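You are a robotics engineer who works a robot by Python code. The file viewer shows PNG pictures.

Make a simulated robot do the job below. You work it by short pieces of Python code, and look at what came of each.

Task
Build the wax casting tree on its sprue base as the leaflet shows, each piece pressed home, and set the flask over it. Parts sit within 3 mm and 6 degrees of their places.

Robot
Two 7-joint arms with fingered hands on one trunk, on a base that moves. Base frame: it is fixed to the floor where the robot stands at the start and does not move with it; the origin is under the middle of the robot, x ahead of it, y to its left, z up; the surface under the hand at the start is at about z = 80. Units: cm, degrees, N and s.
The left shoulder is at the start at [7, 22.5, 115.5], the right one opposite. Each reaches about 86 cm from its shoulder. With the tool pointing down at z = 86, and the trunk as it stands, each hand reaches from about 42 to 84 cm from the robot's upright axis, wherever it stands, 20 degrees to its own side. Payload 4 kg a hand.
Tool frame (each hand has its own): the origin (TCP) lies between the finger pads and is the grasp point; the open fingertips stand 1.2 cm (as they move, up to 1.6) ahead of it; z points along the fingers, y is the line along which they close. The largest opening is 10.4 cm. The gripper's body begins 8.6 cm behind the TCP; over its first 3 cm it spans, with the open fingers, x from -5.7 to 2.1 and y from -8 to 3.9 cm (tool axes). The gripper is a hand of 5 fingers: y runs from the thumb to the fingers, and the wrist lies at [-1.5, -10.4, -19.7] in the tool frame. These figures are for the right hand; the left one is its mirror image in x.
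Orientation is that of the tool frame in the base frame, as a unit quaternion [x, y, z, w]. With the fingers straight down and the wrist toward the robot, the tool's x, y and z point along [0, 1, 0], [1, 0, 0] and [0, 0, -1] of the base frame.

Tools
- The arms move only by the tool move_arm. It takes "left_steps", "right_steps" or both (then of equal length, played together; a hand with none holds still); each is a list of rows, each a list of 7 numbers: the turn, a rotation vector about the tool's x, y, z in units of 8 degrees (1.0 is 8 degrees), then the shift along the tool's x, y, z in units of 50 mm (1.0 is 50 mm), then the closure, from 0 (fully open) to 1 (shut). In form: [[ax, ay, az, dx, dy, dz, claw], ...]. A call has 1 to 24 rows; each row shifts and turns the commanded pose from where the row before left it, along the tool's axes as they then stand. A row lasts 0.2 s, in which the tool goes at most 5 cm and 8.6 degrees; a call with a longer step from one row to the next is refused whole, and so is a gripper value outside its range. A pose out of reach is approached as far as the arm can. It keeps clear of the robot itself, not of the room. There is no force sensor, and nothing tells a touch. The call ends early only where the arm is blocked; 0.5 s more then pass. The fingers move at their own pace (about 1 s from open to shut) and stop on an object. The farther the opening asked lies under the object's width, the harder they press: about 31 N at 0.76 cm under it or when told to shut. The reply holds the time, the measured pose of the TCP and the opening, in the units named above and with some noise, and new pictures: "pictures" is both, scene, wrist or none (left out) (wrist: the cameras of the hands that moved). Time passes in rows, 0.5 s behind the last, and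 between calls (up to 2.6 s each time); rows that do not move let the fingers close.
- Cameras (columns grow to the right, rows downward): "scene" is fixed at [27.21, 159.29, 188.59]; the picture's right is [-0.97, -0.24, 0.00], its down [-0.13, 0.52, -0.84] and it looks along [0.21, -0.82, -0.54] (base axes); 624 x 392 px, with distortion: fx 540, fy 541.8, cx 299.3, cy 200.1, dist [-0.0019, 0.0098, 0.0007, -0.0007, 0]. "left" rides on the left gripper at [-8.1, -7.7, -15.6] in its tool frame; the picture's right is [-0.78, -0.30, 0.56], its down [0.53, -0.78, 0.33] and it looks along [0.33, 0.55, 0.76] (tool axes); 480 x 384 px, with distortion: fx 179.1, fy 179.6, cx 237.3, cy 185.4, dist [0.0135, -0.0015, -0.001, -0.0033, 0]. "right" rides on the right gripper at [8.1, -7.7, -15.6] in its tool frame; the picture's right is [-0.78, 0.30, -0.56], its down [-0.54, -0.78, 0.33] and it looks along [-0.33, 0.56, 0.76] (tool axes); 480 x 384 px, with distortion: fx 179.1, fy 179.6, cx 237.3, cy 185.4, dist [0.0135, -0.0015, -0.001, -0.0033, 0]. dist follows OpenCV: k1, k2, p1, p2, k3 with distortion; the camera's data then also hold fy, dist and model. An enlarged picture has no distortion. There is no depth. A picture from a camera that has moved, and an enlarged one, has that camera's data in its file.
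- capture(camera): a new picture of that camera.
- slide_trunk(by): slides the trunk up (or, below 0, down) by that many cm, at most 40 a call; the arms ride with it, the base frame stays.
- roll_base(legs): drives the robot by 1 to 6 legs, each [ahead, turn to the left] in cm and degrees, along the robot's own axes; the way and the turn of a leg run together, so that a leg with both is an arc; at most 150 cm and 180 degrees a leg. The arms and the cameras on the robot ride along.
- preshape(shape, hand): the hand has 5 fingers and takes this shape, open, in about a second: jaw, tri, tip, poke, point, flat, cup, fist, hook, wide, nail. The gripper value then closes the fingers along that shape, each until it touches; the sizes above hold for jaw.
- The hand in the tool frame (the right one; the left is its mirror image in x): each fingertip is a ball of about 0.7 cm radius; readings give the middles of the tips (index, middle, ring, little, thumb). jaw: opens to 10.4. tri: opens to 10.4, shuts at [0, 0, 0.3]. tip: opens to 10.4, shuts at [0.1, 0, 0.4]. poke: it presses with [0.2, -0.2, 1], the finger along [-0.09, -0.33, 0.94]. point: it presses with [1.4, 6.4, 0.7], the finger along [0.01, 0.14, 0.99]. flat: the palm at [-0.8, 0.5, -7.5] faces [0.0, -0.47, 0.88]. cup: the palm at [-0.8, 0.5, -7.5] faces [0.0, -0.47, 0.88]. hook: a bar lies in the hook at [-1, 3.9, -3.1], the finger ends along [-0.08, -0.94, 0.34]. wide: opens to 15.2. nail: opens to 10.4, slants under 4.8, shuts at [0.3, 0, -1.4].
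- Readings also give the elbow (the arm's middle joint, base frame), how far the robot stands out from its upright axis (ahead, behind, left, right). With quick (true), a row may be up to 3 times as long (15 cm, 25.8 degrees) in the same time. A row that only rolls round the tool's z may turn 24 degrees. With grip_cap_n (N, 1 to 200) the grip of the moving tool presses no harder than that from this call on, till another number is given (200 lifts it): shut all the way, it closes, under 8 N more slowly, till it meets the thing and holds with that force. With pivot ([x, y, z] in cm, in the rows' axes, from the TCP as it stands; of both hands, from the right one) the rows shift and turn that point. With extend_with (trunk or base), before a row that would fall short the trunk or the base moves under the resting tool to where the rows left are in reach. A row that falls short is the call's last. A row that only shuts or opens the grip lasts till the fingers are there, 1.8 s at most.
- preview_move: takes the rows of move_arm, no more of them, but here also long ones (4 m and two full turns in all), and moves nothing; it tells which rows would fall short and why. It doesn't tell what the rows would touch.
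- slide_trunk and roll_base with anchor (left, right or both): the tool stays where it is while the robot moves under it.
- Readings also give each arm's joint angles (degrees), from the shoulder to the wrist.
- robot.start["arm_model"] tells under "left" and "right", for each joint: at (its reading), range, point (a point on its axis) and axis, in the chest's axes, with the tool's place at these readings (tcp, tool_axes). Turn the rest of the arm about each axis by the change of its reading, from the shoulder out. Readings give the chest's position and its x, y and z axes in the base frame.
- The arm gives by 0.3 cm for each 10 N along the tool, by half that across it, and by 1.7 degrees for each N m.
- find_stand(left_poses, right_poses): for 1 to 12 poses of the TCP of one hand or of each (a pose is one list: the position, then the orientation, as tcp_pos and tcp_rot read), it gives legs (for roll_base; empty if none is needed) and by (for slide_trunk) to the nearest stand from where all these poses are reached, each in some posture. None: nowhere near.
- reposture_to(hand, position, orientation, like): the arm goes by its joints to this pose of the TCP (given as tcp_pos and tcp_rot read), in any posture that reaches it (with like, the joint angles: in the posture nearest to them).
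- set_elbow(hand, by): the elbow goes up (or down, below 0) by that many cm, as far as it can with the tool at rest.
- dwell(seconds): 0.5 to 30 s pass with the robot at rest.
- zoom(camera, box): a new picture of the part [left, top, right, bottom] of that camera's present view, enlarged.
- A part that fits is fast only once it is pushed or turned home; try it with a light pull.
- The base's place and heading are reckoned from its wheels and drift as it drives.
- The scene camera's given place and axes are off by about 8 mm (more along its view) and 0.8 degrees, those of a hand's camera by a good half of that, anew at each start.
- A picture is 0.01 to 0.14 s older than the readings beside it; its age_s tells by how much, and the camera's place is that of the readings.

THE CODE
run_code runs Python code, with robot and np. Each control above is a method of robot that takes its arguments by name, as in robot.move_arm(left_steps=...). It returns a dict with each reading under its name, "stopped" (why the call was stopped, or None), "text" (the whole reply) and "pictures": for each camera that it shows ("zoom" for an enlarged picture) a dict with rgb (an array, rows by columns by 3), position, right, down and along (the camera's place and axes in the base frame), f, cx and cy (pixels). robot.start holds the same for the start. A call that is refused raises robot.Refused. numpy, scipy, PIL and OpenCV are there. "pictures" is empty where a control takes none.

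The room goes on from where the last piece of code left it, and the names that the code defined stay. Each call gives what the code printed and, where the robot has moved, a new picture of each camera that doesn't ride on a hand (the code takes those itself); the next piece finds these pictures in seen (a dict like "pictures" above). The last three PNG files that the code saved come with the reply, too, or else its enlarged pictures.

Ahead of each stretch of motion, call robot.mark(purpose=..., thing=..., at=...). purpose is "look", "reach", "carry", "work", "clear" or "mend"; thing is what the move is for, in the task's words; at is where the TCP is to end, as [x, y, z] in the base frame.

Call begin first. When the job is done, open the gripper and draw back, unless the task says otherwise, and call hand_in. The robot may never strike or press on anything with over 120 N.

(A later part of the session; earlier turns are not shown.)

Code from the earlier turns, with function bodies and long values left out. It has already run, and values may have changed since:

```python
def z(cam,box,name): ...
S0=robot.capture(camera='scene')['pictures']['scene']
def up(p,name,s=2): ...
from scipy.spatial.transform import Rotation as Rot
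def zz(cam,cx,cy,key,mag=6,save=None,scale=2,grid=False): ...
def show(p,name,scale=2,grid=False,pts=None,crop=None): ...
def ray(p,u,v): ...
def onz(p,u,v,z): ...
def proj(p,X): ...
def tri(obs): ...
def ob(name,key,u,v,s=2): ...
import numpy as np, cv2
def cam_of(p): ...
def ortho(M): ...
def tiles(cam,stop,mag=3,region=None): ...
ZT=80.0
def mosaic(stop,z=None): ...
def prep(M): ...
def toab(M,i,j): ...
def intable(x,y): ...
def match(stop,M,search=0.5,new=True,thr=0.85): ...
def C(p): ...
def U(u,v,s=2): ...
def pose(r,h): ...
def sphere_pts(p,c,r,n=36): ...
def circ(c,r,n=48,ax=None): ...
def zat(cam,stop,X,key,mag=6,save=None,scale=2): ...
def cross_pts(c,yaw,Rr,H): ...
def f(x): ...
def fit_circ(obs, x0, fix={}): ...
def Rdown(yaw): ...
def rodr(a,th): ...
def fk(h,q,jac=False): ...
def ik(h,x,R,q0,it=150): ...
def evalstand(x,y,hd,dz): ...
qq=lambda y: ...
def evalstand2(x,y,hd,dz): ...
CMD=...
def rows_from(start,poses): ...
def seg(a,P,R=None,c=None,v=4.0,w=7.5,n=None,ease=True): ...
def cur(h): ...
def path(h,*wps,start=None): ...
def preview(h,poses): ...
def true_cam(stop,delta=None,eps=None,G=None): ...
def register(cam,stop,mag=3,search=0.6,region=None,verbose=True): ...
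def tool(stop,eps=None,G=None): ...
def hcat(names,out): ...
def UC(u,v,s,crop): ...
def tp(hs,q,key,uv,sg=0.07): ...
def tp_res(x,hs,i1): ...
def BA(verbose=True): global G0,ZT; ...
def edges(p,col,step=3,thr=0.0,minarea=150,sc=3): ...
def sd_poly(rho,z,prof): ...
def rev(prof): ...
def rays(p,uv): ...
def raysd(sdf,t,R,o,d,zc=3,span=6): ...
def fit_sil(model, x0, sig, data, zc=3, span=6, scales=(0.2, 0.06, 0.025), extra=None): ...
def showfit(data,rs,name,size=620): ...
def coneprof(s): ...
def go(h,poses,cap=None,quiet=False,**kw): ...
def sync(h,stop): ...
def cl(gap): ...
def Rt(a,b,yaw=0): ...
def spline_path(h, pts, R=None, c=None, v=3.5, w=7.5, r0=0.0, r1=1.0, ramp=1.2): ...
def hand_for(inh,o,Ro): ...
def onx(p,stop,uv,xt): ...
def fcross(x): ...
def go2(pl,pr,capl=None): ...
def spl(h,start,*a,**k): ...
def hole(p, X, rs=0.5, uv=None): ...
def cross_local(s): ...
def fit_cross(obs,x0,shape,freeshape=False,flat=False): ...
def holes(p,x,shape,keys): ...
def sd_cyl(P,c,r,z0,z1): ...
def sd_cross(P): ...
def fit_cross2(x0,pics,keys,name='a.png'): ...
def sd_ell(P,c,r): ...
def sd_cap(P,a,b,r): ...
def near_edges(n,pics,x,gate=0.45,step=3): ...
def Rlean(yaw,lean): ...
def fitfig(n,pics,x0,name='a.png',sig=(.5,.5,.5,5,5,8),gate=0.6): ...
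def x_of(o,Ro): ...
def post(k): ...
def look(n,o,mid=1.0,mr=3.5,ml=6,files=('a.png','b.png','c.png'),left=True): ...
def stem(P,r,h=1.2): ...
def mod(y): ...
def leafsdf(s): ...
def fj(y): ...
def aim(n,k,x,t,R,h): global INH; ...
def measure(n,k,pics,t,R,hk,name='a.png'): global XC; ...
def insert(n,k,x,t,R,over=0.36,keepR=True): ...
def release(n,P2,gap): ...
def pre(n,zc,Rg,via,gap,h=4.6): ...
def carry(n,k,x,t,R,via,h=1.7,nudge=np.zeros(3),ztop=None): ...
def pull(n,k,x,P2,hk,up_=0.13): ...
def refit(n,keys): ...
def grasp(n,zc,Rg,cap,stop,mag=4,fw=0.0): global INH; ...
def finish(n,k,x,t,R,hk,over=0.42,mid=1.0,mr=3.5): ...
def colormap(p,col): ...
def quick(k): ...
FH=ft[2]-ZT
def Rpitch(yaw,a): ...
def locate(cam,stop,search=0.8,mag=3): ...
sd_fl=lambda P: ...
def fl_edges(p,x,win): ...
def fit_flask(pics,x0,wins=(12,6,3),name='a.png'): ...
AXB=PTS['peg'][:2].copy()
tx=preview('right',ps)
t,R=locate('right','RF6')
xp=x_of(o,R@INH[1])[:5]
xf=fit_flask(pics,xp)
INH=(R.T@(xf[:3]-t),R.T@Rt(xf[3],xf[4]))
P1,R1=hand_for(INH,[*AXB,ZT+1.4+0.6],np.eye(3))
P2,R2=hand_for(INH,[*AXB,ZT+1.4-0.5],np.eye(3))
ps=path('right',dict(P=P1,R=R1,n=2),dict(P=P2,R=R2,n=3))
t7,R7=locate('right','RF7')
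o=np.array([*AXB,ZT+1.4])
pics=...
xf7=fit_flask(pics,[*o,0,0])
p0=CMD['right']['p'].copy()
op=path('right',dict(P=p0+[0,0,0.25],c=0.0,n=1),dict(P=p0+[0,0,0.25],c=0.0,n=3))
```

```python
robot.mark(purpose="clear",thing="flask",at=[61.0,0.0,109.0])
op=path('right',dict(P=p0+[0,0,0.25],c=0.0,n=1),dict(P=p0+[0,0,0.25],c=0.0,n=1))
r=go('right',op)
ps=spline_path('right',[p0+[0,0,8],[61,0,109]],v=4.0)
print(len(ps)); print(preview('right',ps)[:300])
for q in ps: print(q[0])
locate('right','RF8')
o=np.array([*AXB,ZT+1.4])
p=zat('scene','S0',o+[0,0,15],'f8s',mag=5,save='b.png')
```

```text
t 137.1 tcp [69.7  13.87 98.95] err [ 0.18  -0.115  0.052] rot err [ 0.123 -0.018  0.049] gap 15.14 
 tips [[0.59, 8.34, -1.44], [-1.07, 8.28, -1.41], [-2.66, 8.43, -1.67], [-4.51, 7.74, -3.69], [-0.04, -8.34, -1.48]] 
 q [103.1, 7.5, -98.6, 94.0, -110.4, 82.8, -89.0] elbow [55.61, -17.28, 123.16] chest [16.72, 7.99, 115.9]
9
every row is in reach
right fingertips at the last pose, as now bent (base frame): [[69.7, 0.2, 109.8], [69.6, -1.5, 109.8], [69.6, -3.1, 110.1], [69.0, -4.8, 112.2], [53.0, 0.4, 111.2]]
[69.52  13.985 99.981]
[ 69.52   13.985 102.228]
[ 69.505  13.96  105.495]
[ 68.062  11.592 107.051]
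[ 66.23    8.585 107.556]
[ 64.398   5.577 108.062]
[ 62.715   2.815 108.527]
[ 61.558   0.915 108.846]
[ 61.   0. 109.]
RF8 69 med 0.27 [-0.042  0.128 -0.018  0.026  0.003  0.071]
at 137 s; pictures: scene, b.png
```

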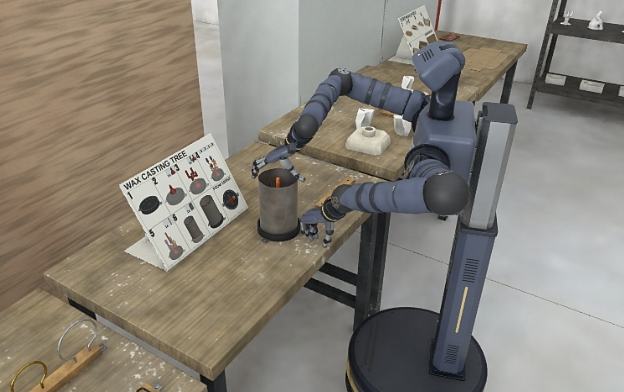

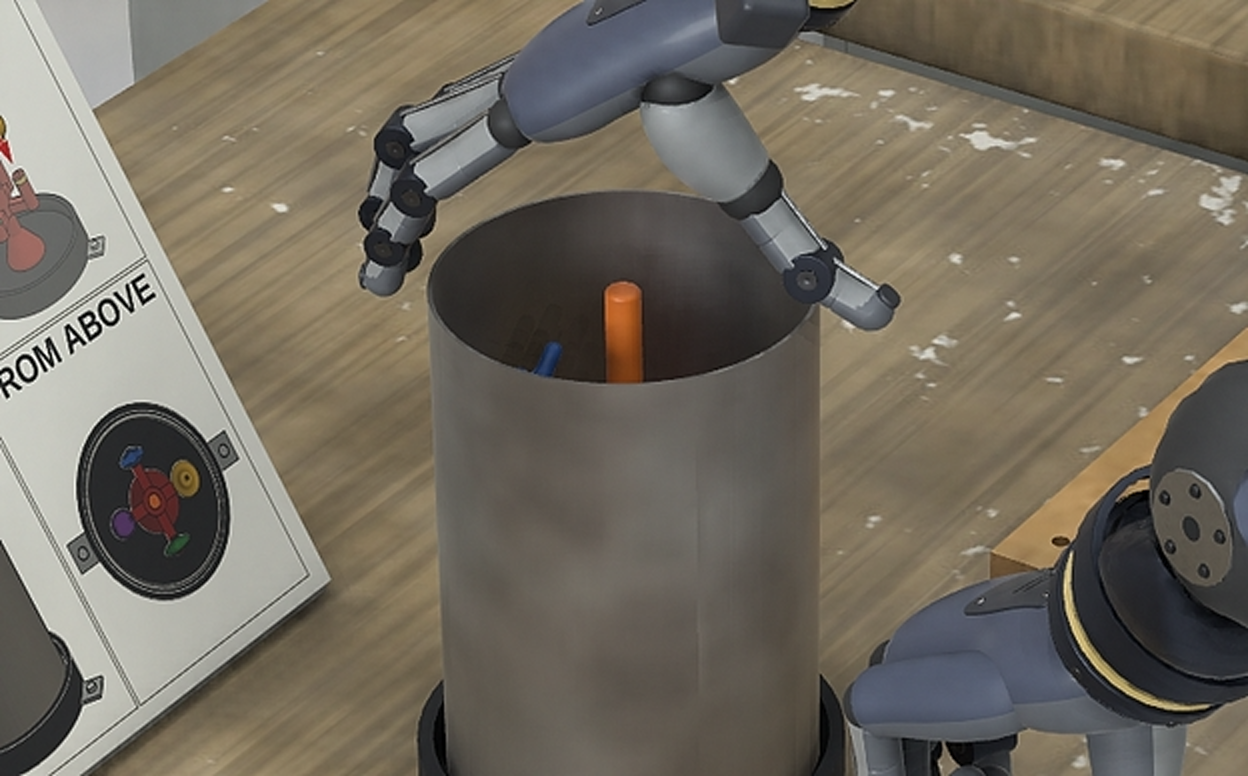

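```python
robot.mark(purpose="clear",thing="flask",at=[65.0,1.0,113.0])
pr=spline_path('right',[p0+[0,0,8],[65,1,113]],v=4.0)
pl=path('left',dict(P=CMD['left']['p'],c=0.0,n=len(pr)))
r=go2(pl,pr)
locate('right','RF9'); locate('left','LF9')
o=np.array([*AXB,ZT+1.4])
pics=[zat('scene','S0',o+[0,0,9],'f9s',mag=4), zat('right','RF9',o+[0,0,12],'f9r',mag=3), zat('left','LF9',o+[0,0,9],'f9l',mag=2.2)]
xf9=fit_flask(pics,[*o,0,0]); print(xf9, xf9[:3]-o)
p=zat('right','RF9',o+[0,0,14],'f9r2',mag=5,save='b.png')
```

```text
every row is in reach
left fingertips at the last pose, as n
left tcp [51.04 37.77 96.02] err [ 0.088 -0.031  0.016] rot err [-0.041  0.131  0.022] gap 9.57 [[-0.91, 5.82, 0.28], [0.93, 5.91, 0.36], [2.56, -0.72, -5.5], [3.52, -0.9, -6.14], [0.04, -5.97, 0.15]] [22.6, 117.9, -37.8, 142.9, 93.2, -25.1, 4.8] [19.92, 60.24, 129.89]
right tcp [ 65.24   0.82 113.05] err [ 0.24 -0.18  0.05] rot err [ 0.204  0.221 -0.118] gap 15.14 [[0.59, 8.34, -1.44], [-1.07, 8.28, -1.41], [-2.66, 8.43, -1.67], [-4.51, 7.74, -3.69], [-0.04, -8.34, -1.48]] [116.0, 30.7, -87.3, 110.0, -95.8, 93.3, -99.4] [49.36, -29.76, 128.85]
RF9 111 med 0.39 [-0.026  0.136 -0.022 -0.038  0.062  0.06 ]
LF9 68 med 0.25 [ 0.067 -0.011 -0.058  0.125  0.019  0.054]
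fit [69.803 13.749 81.399 -0.263 -0.142] 
 +- [0.009 0.012 0.011 0.047 0.042] inl 259 / 348 rms 0.025

[69.803 13.749 81.399 -0.263 -0.142] [-0.054 -0.028 -0.064]
at 139 s; pictures: scene, a.png, b.png
```

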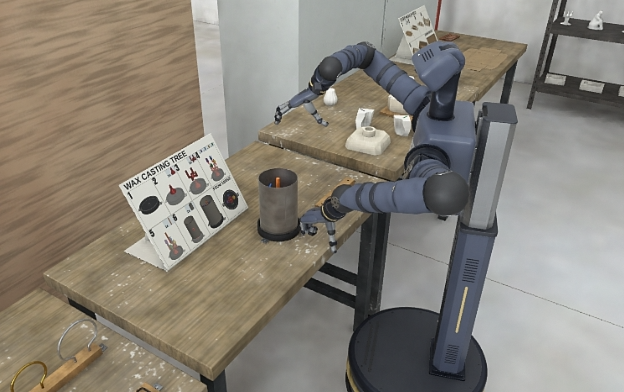

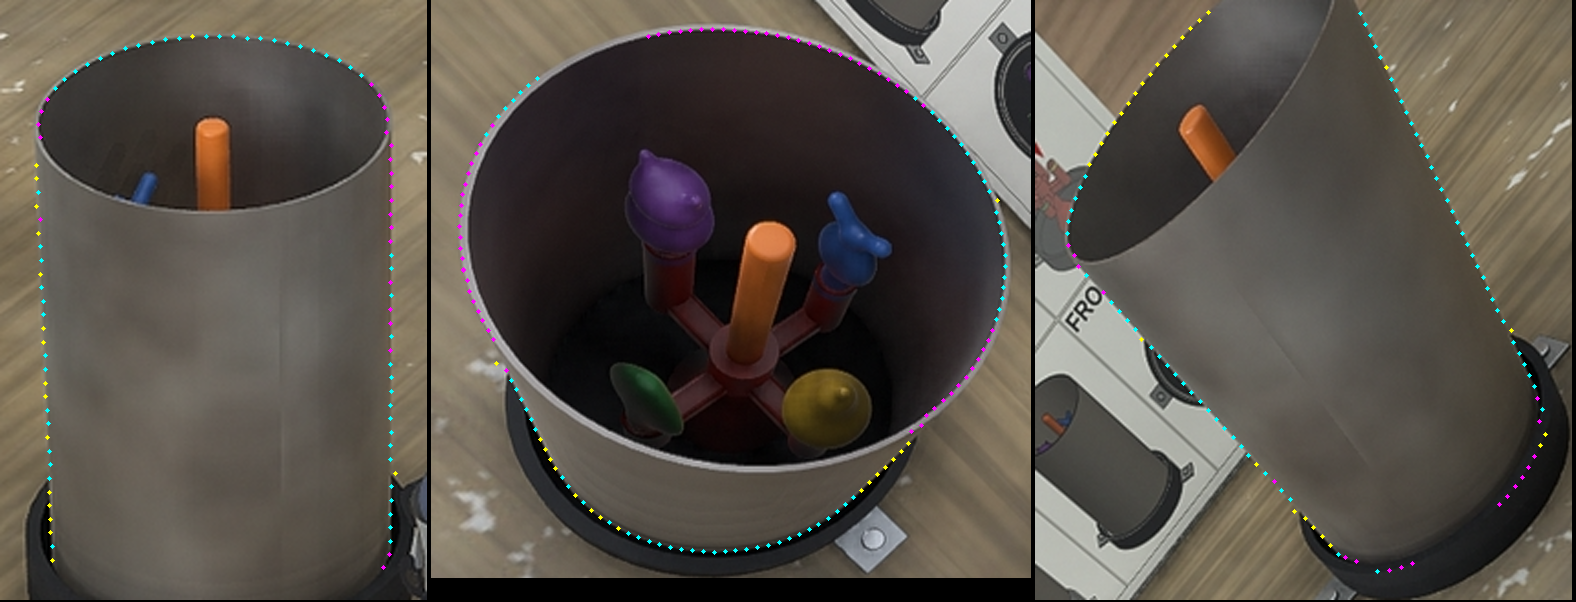

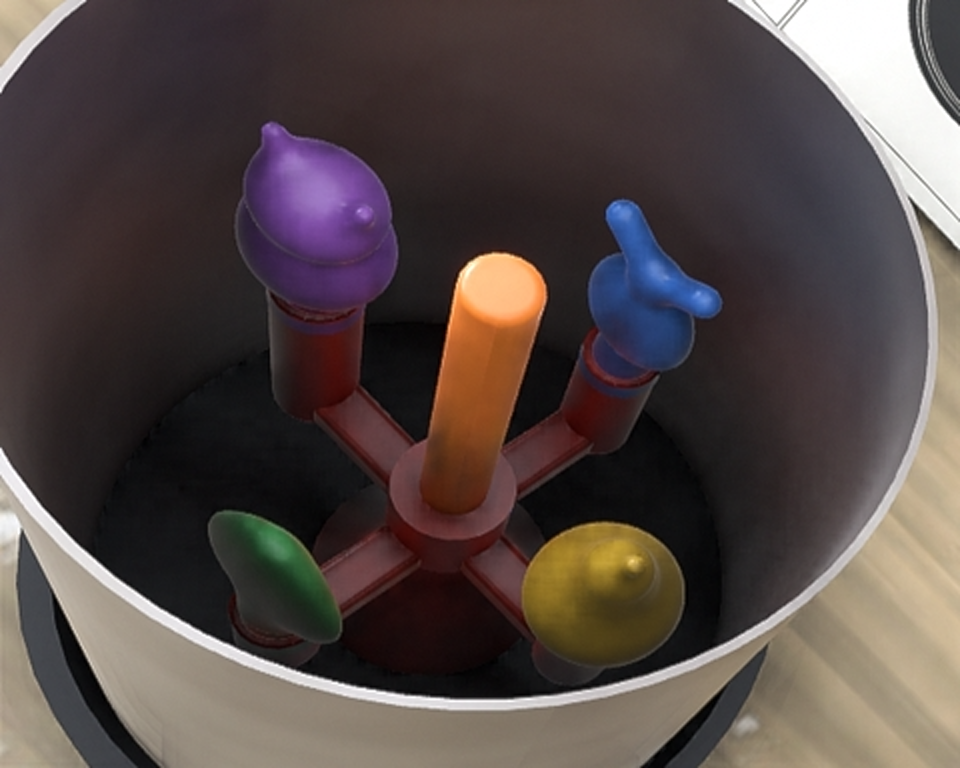

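```python
from PIL import Image
a=robot.start['pictures']['scene']['rgb'] if 'pictures' in robot.start and 'scene' in robot.start['pictures'] else S0['rgb']
b=robot.capture(camera='scene')['pictures']['scene']['rgb']
im=np.vstack([a,b]).astype(np.uint8)
Image.fromarray(im).resize((im.shape[1]*2,im.shape[0]*2),Image.LANCZOS).save('c.png')
```

```text
at 139 s; pictures: c.png
```

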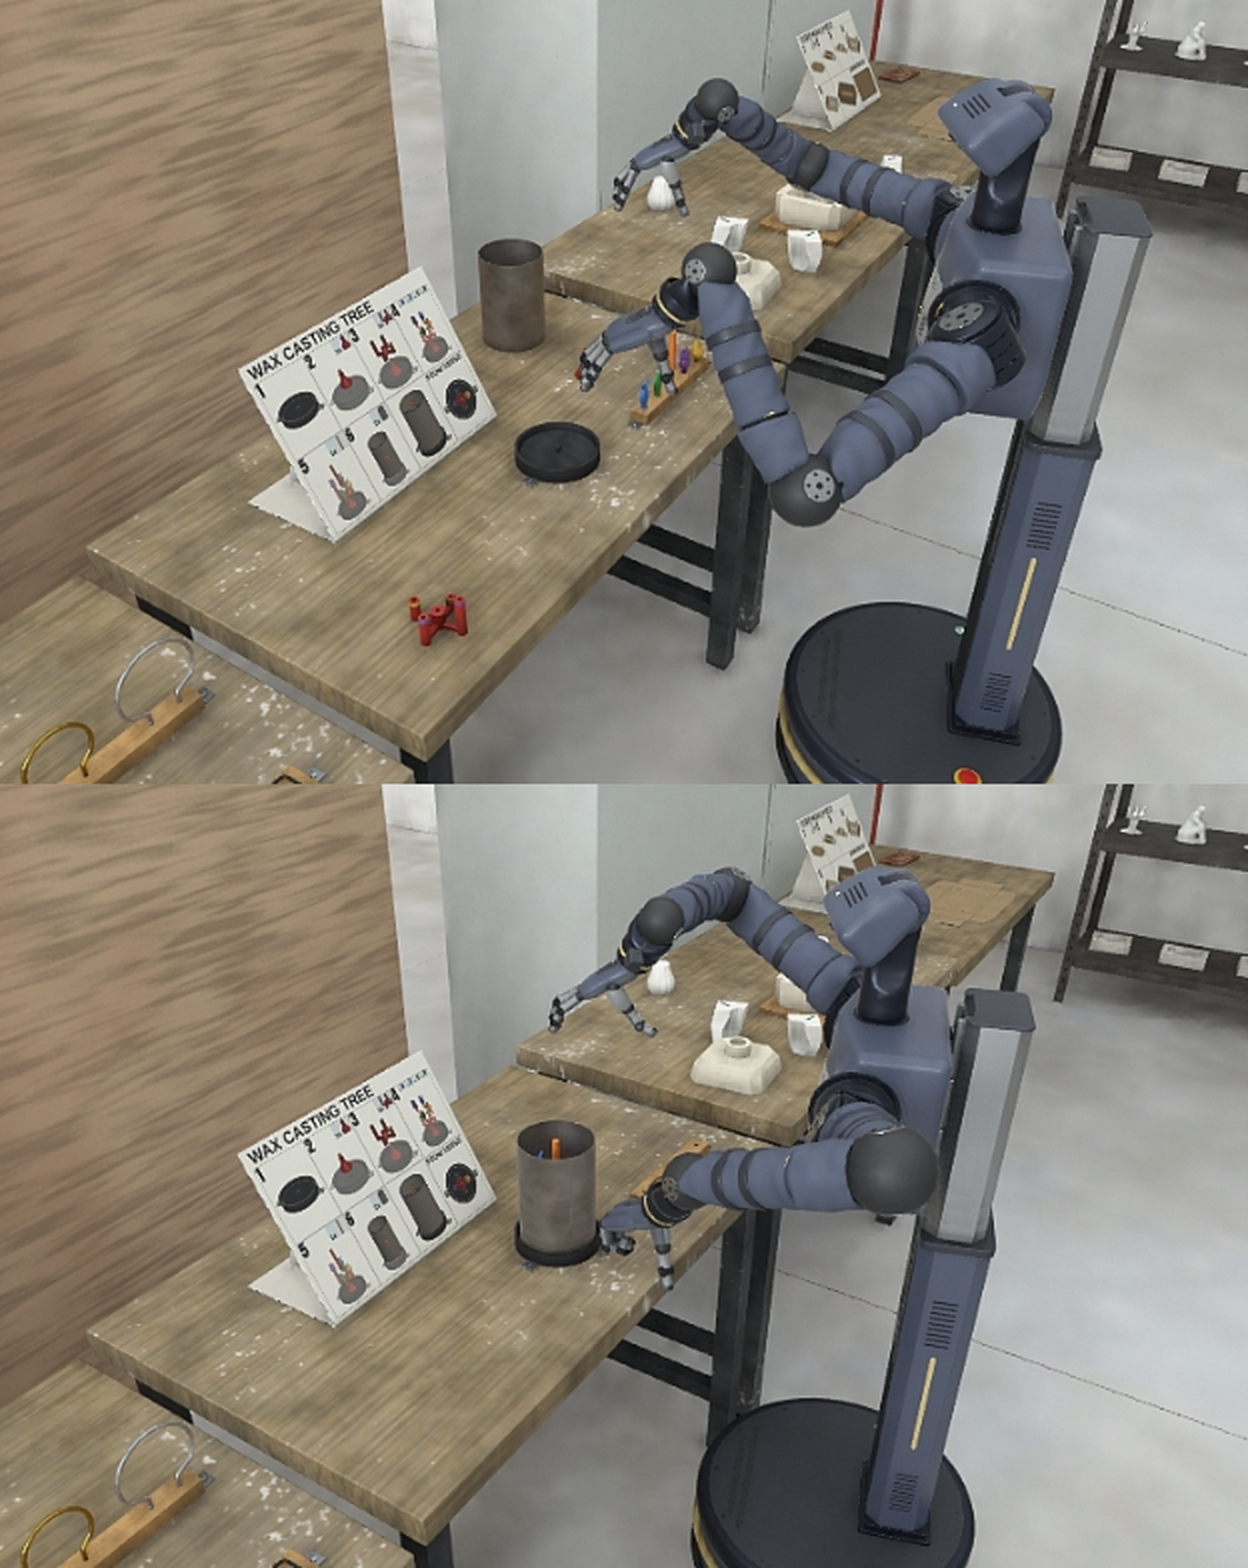

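Request:
hand_in()

```text
Handed in.
```

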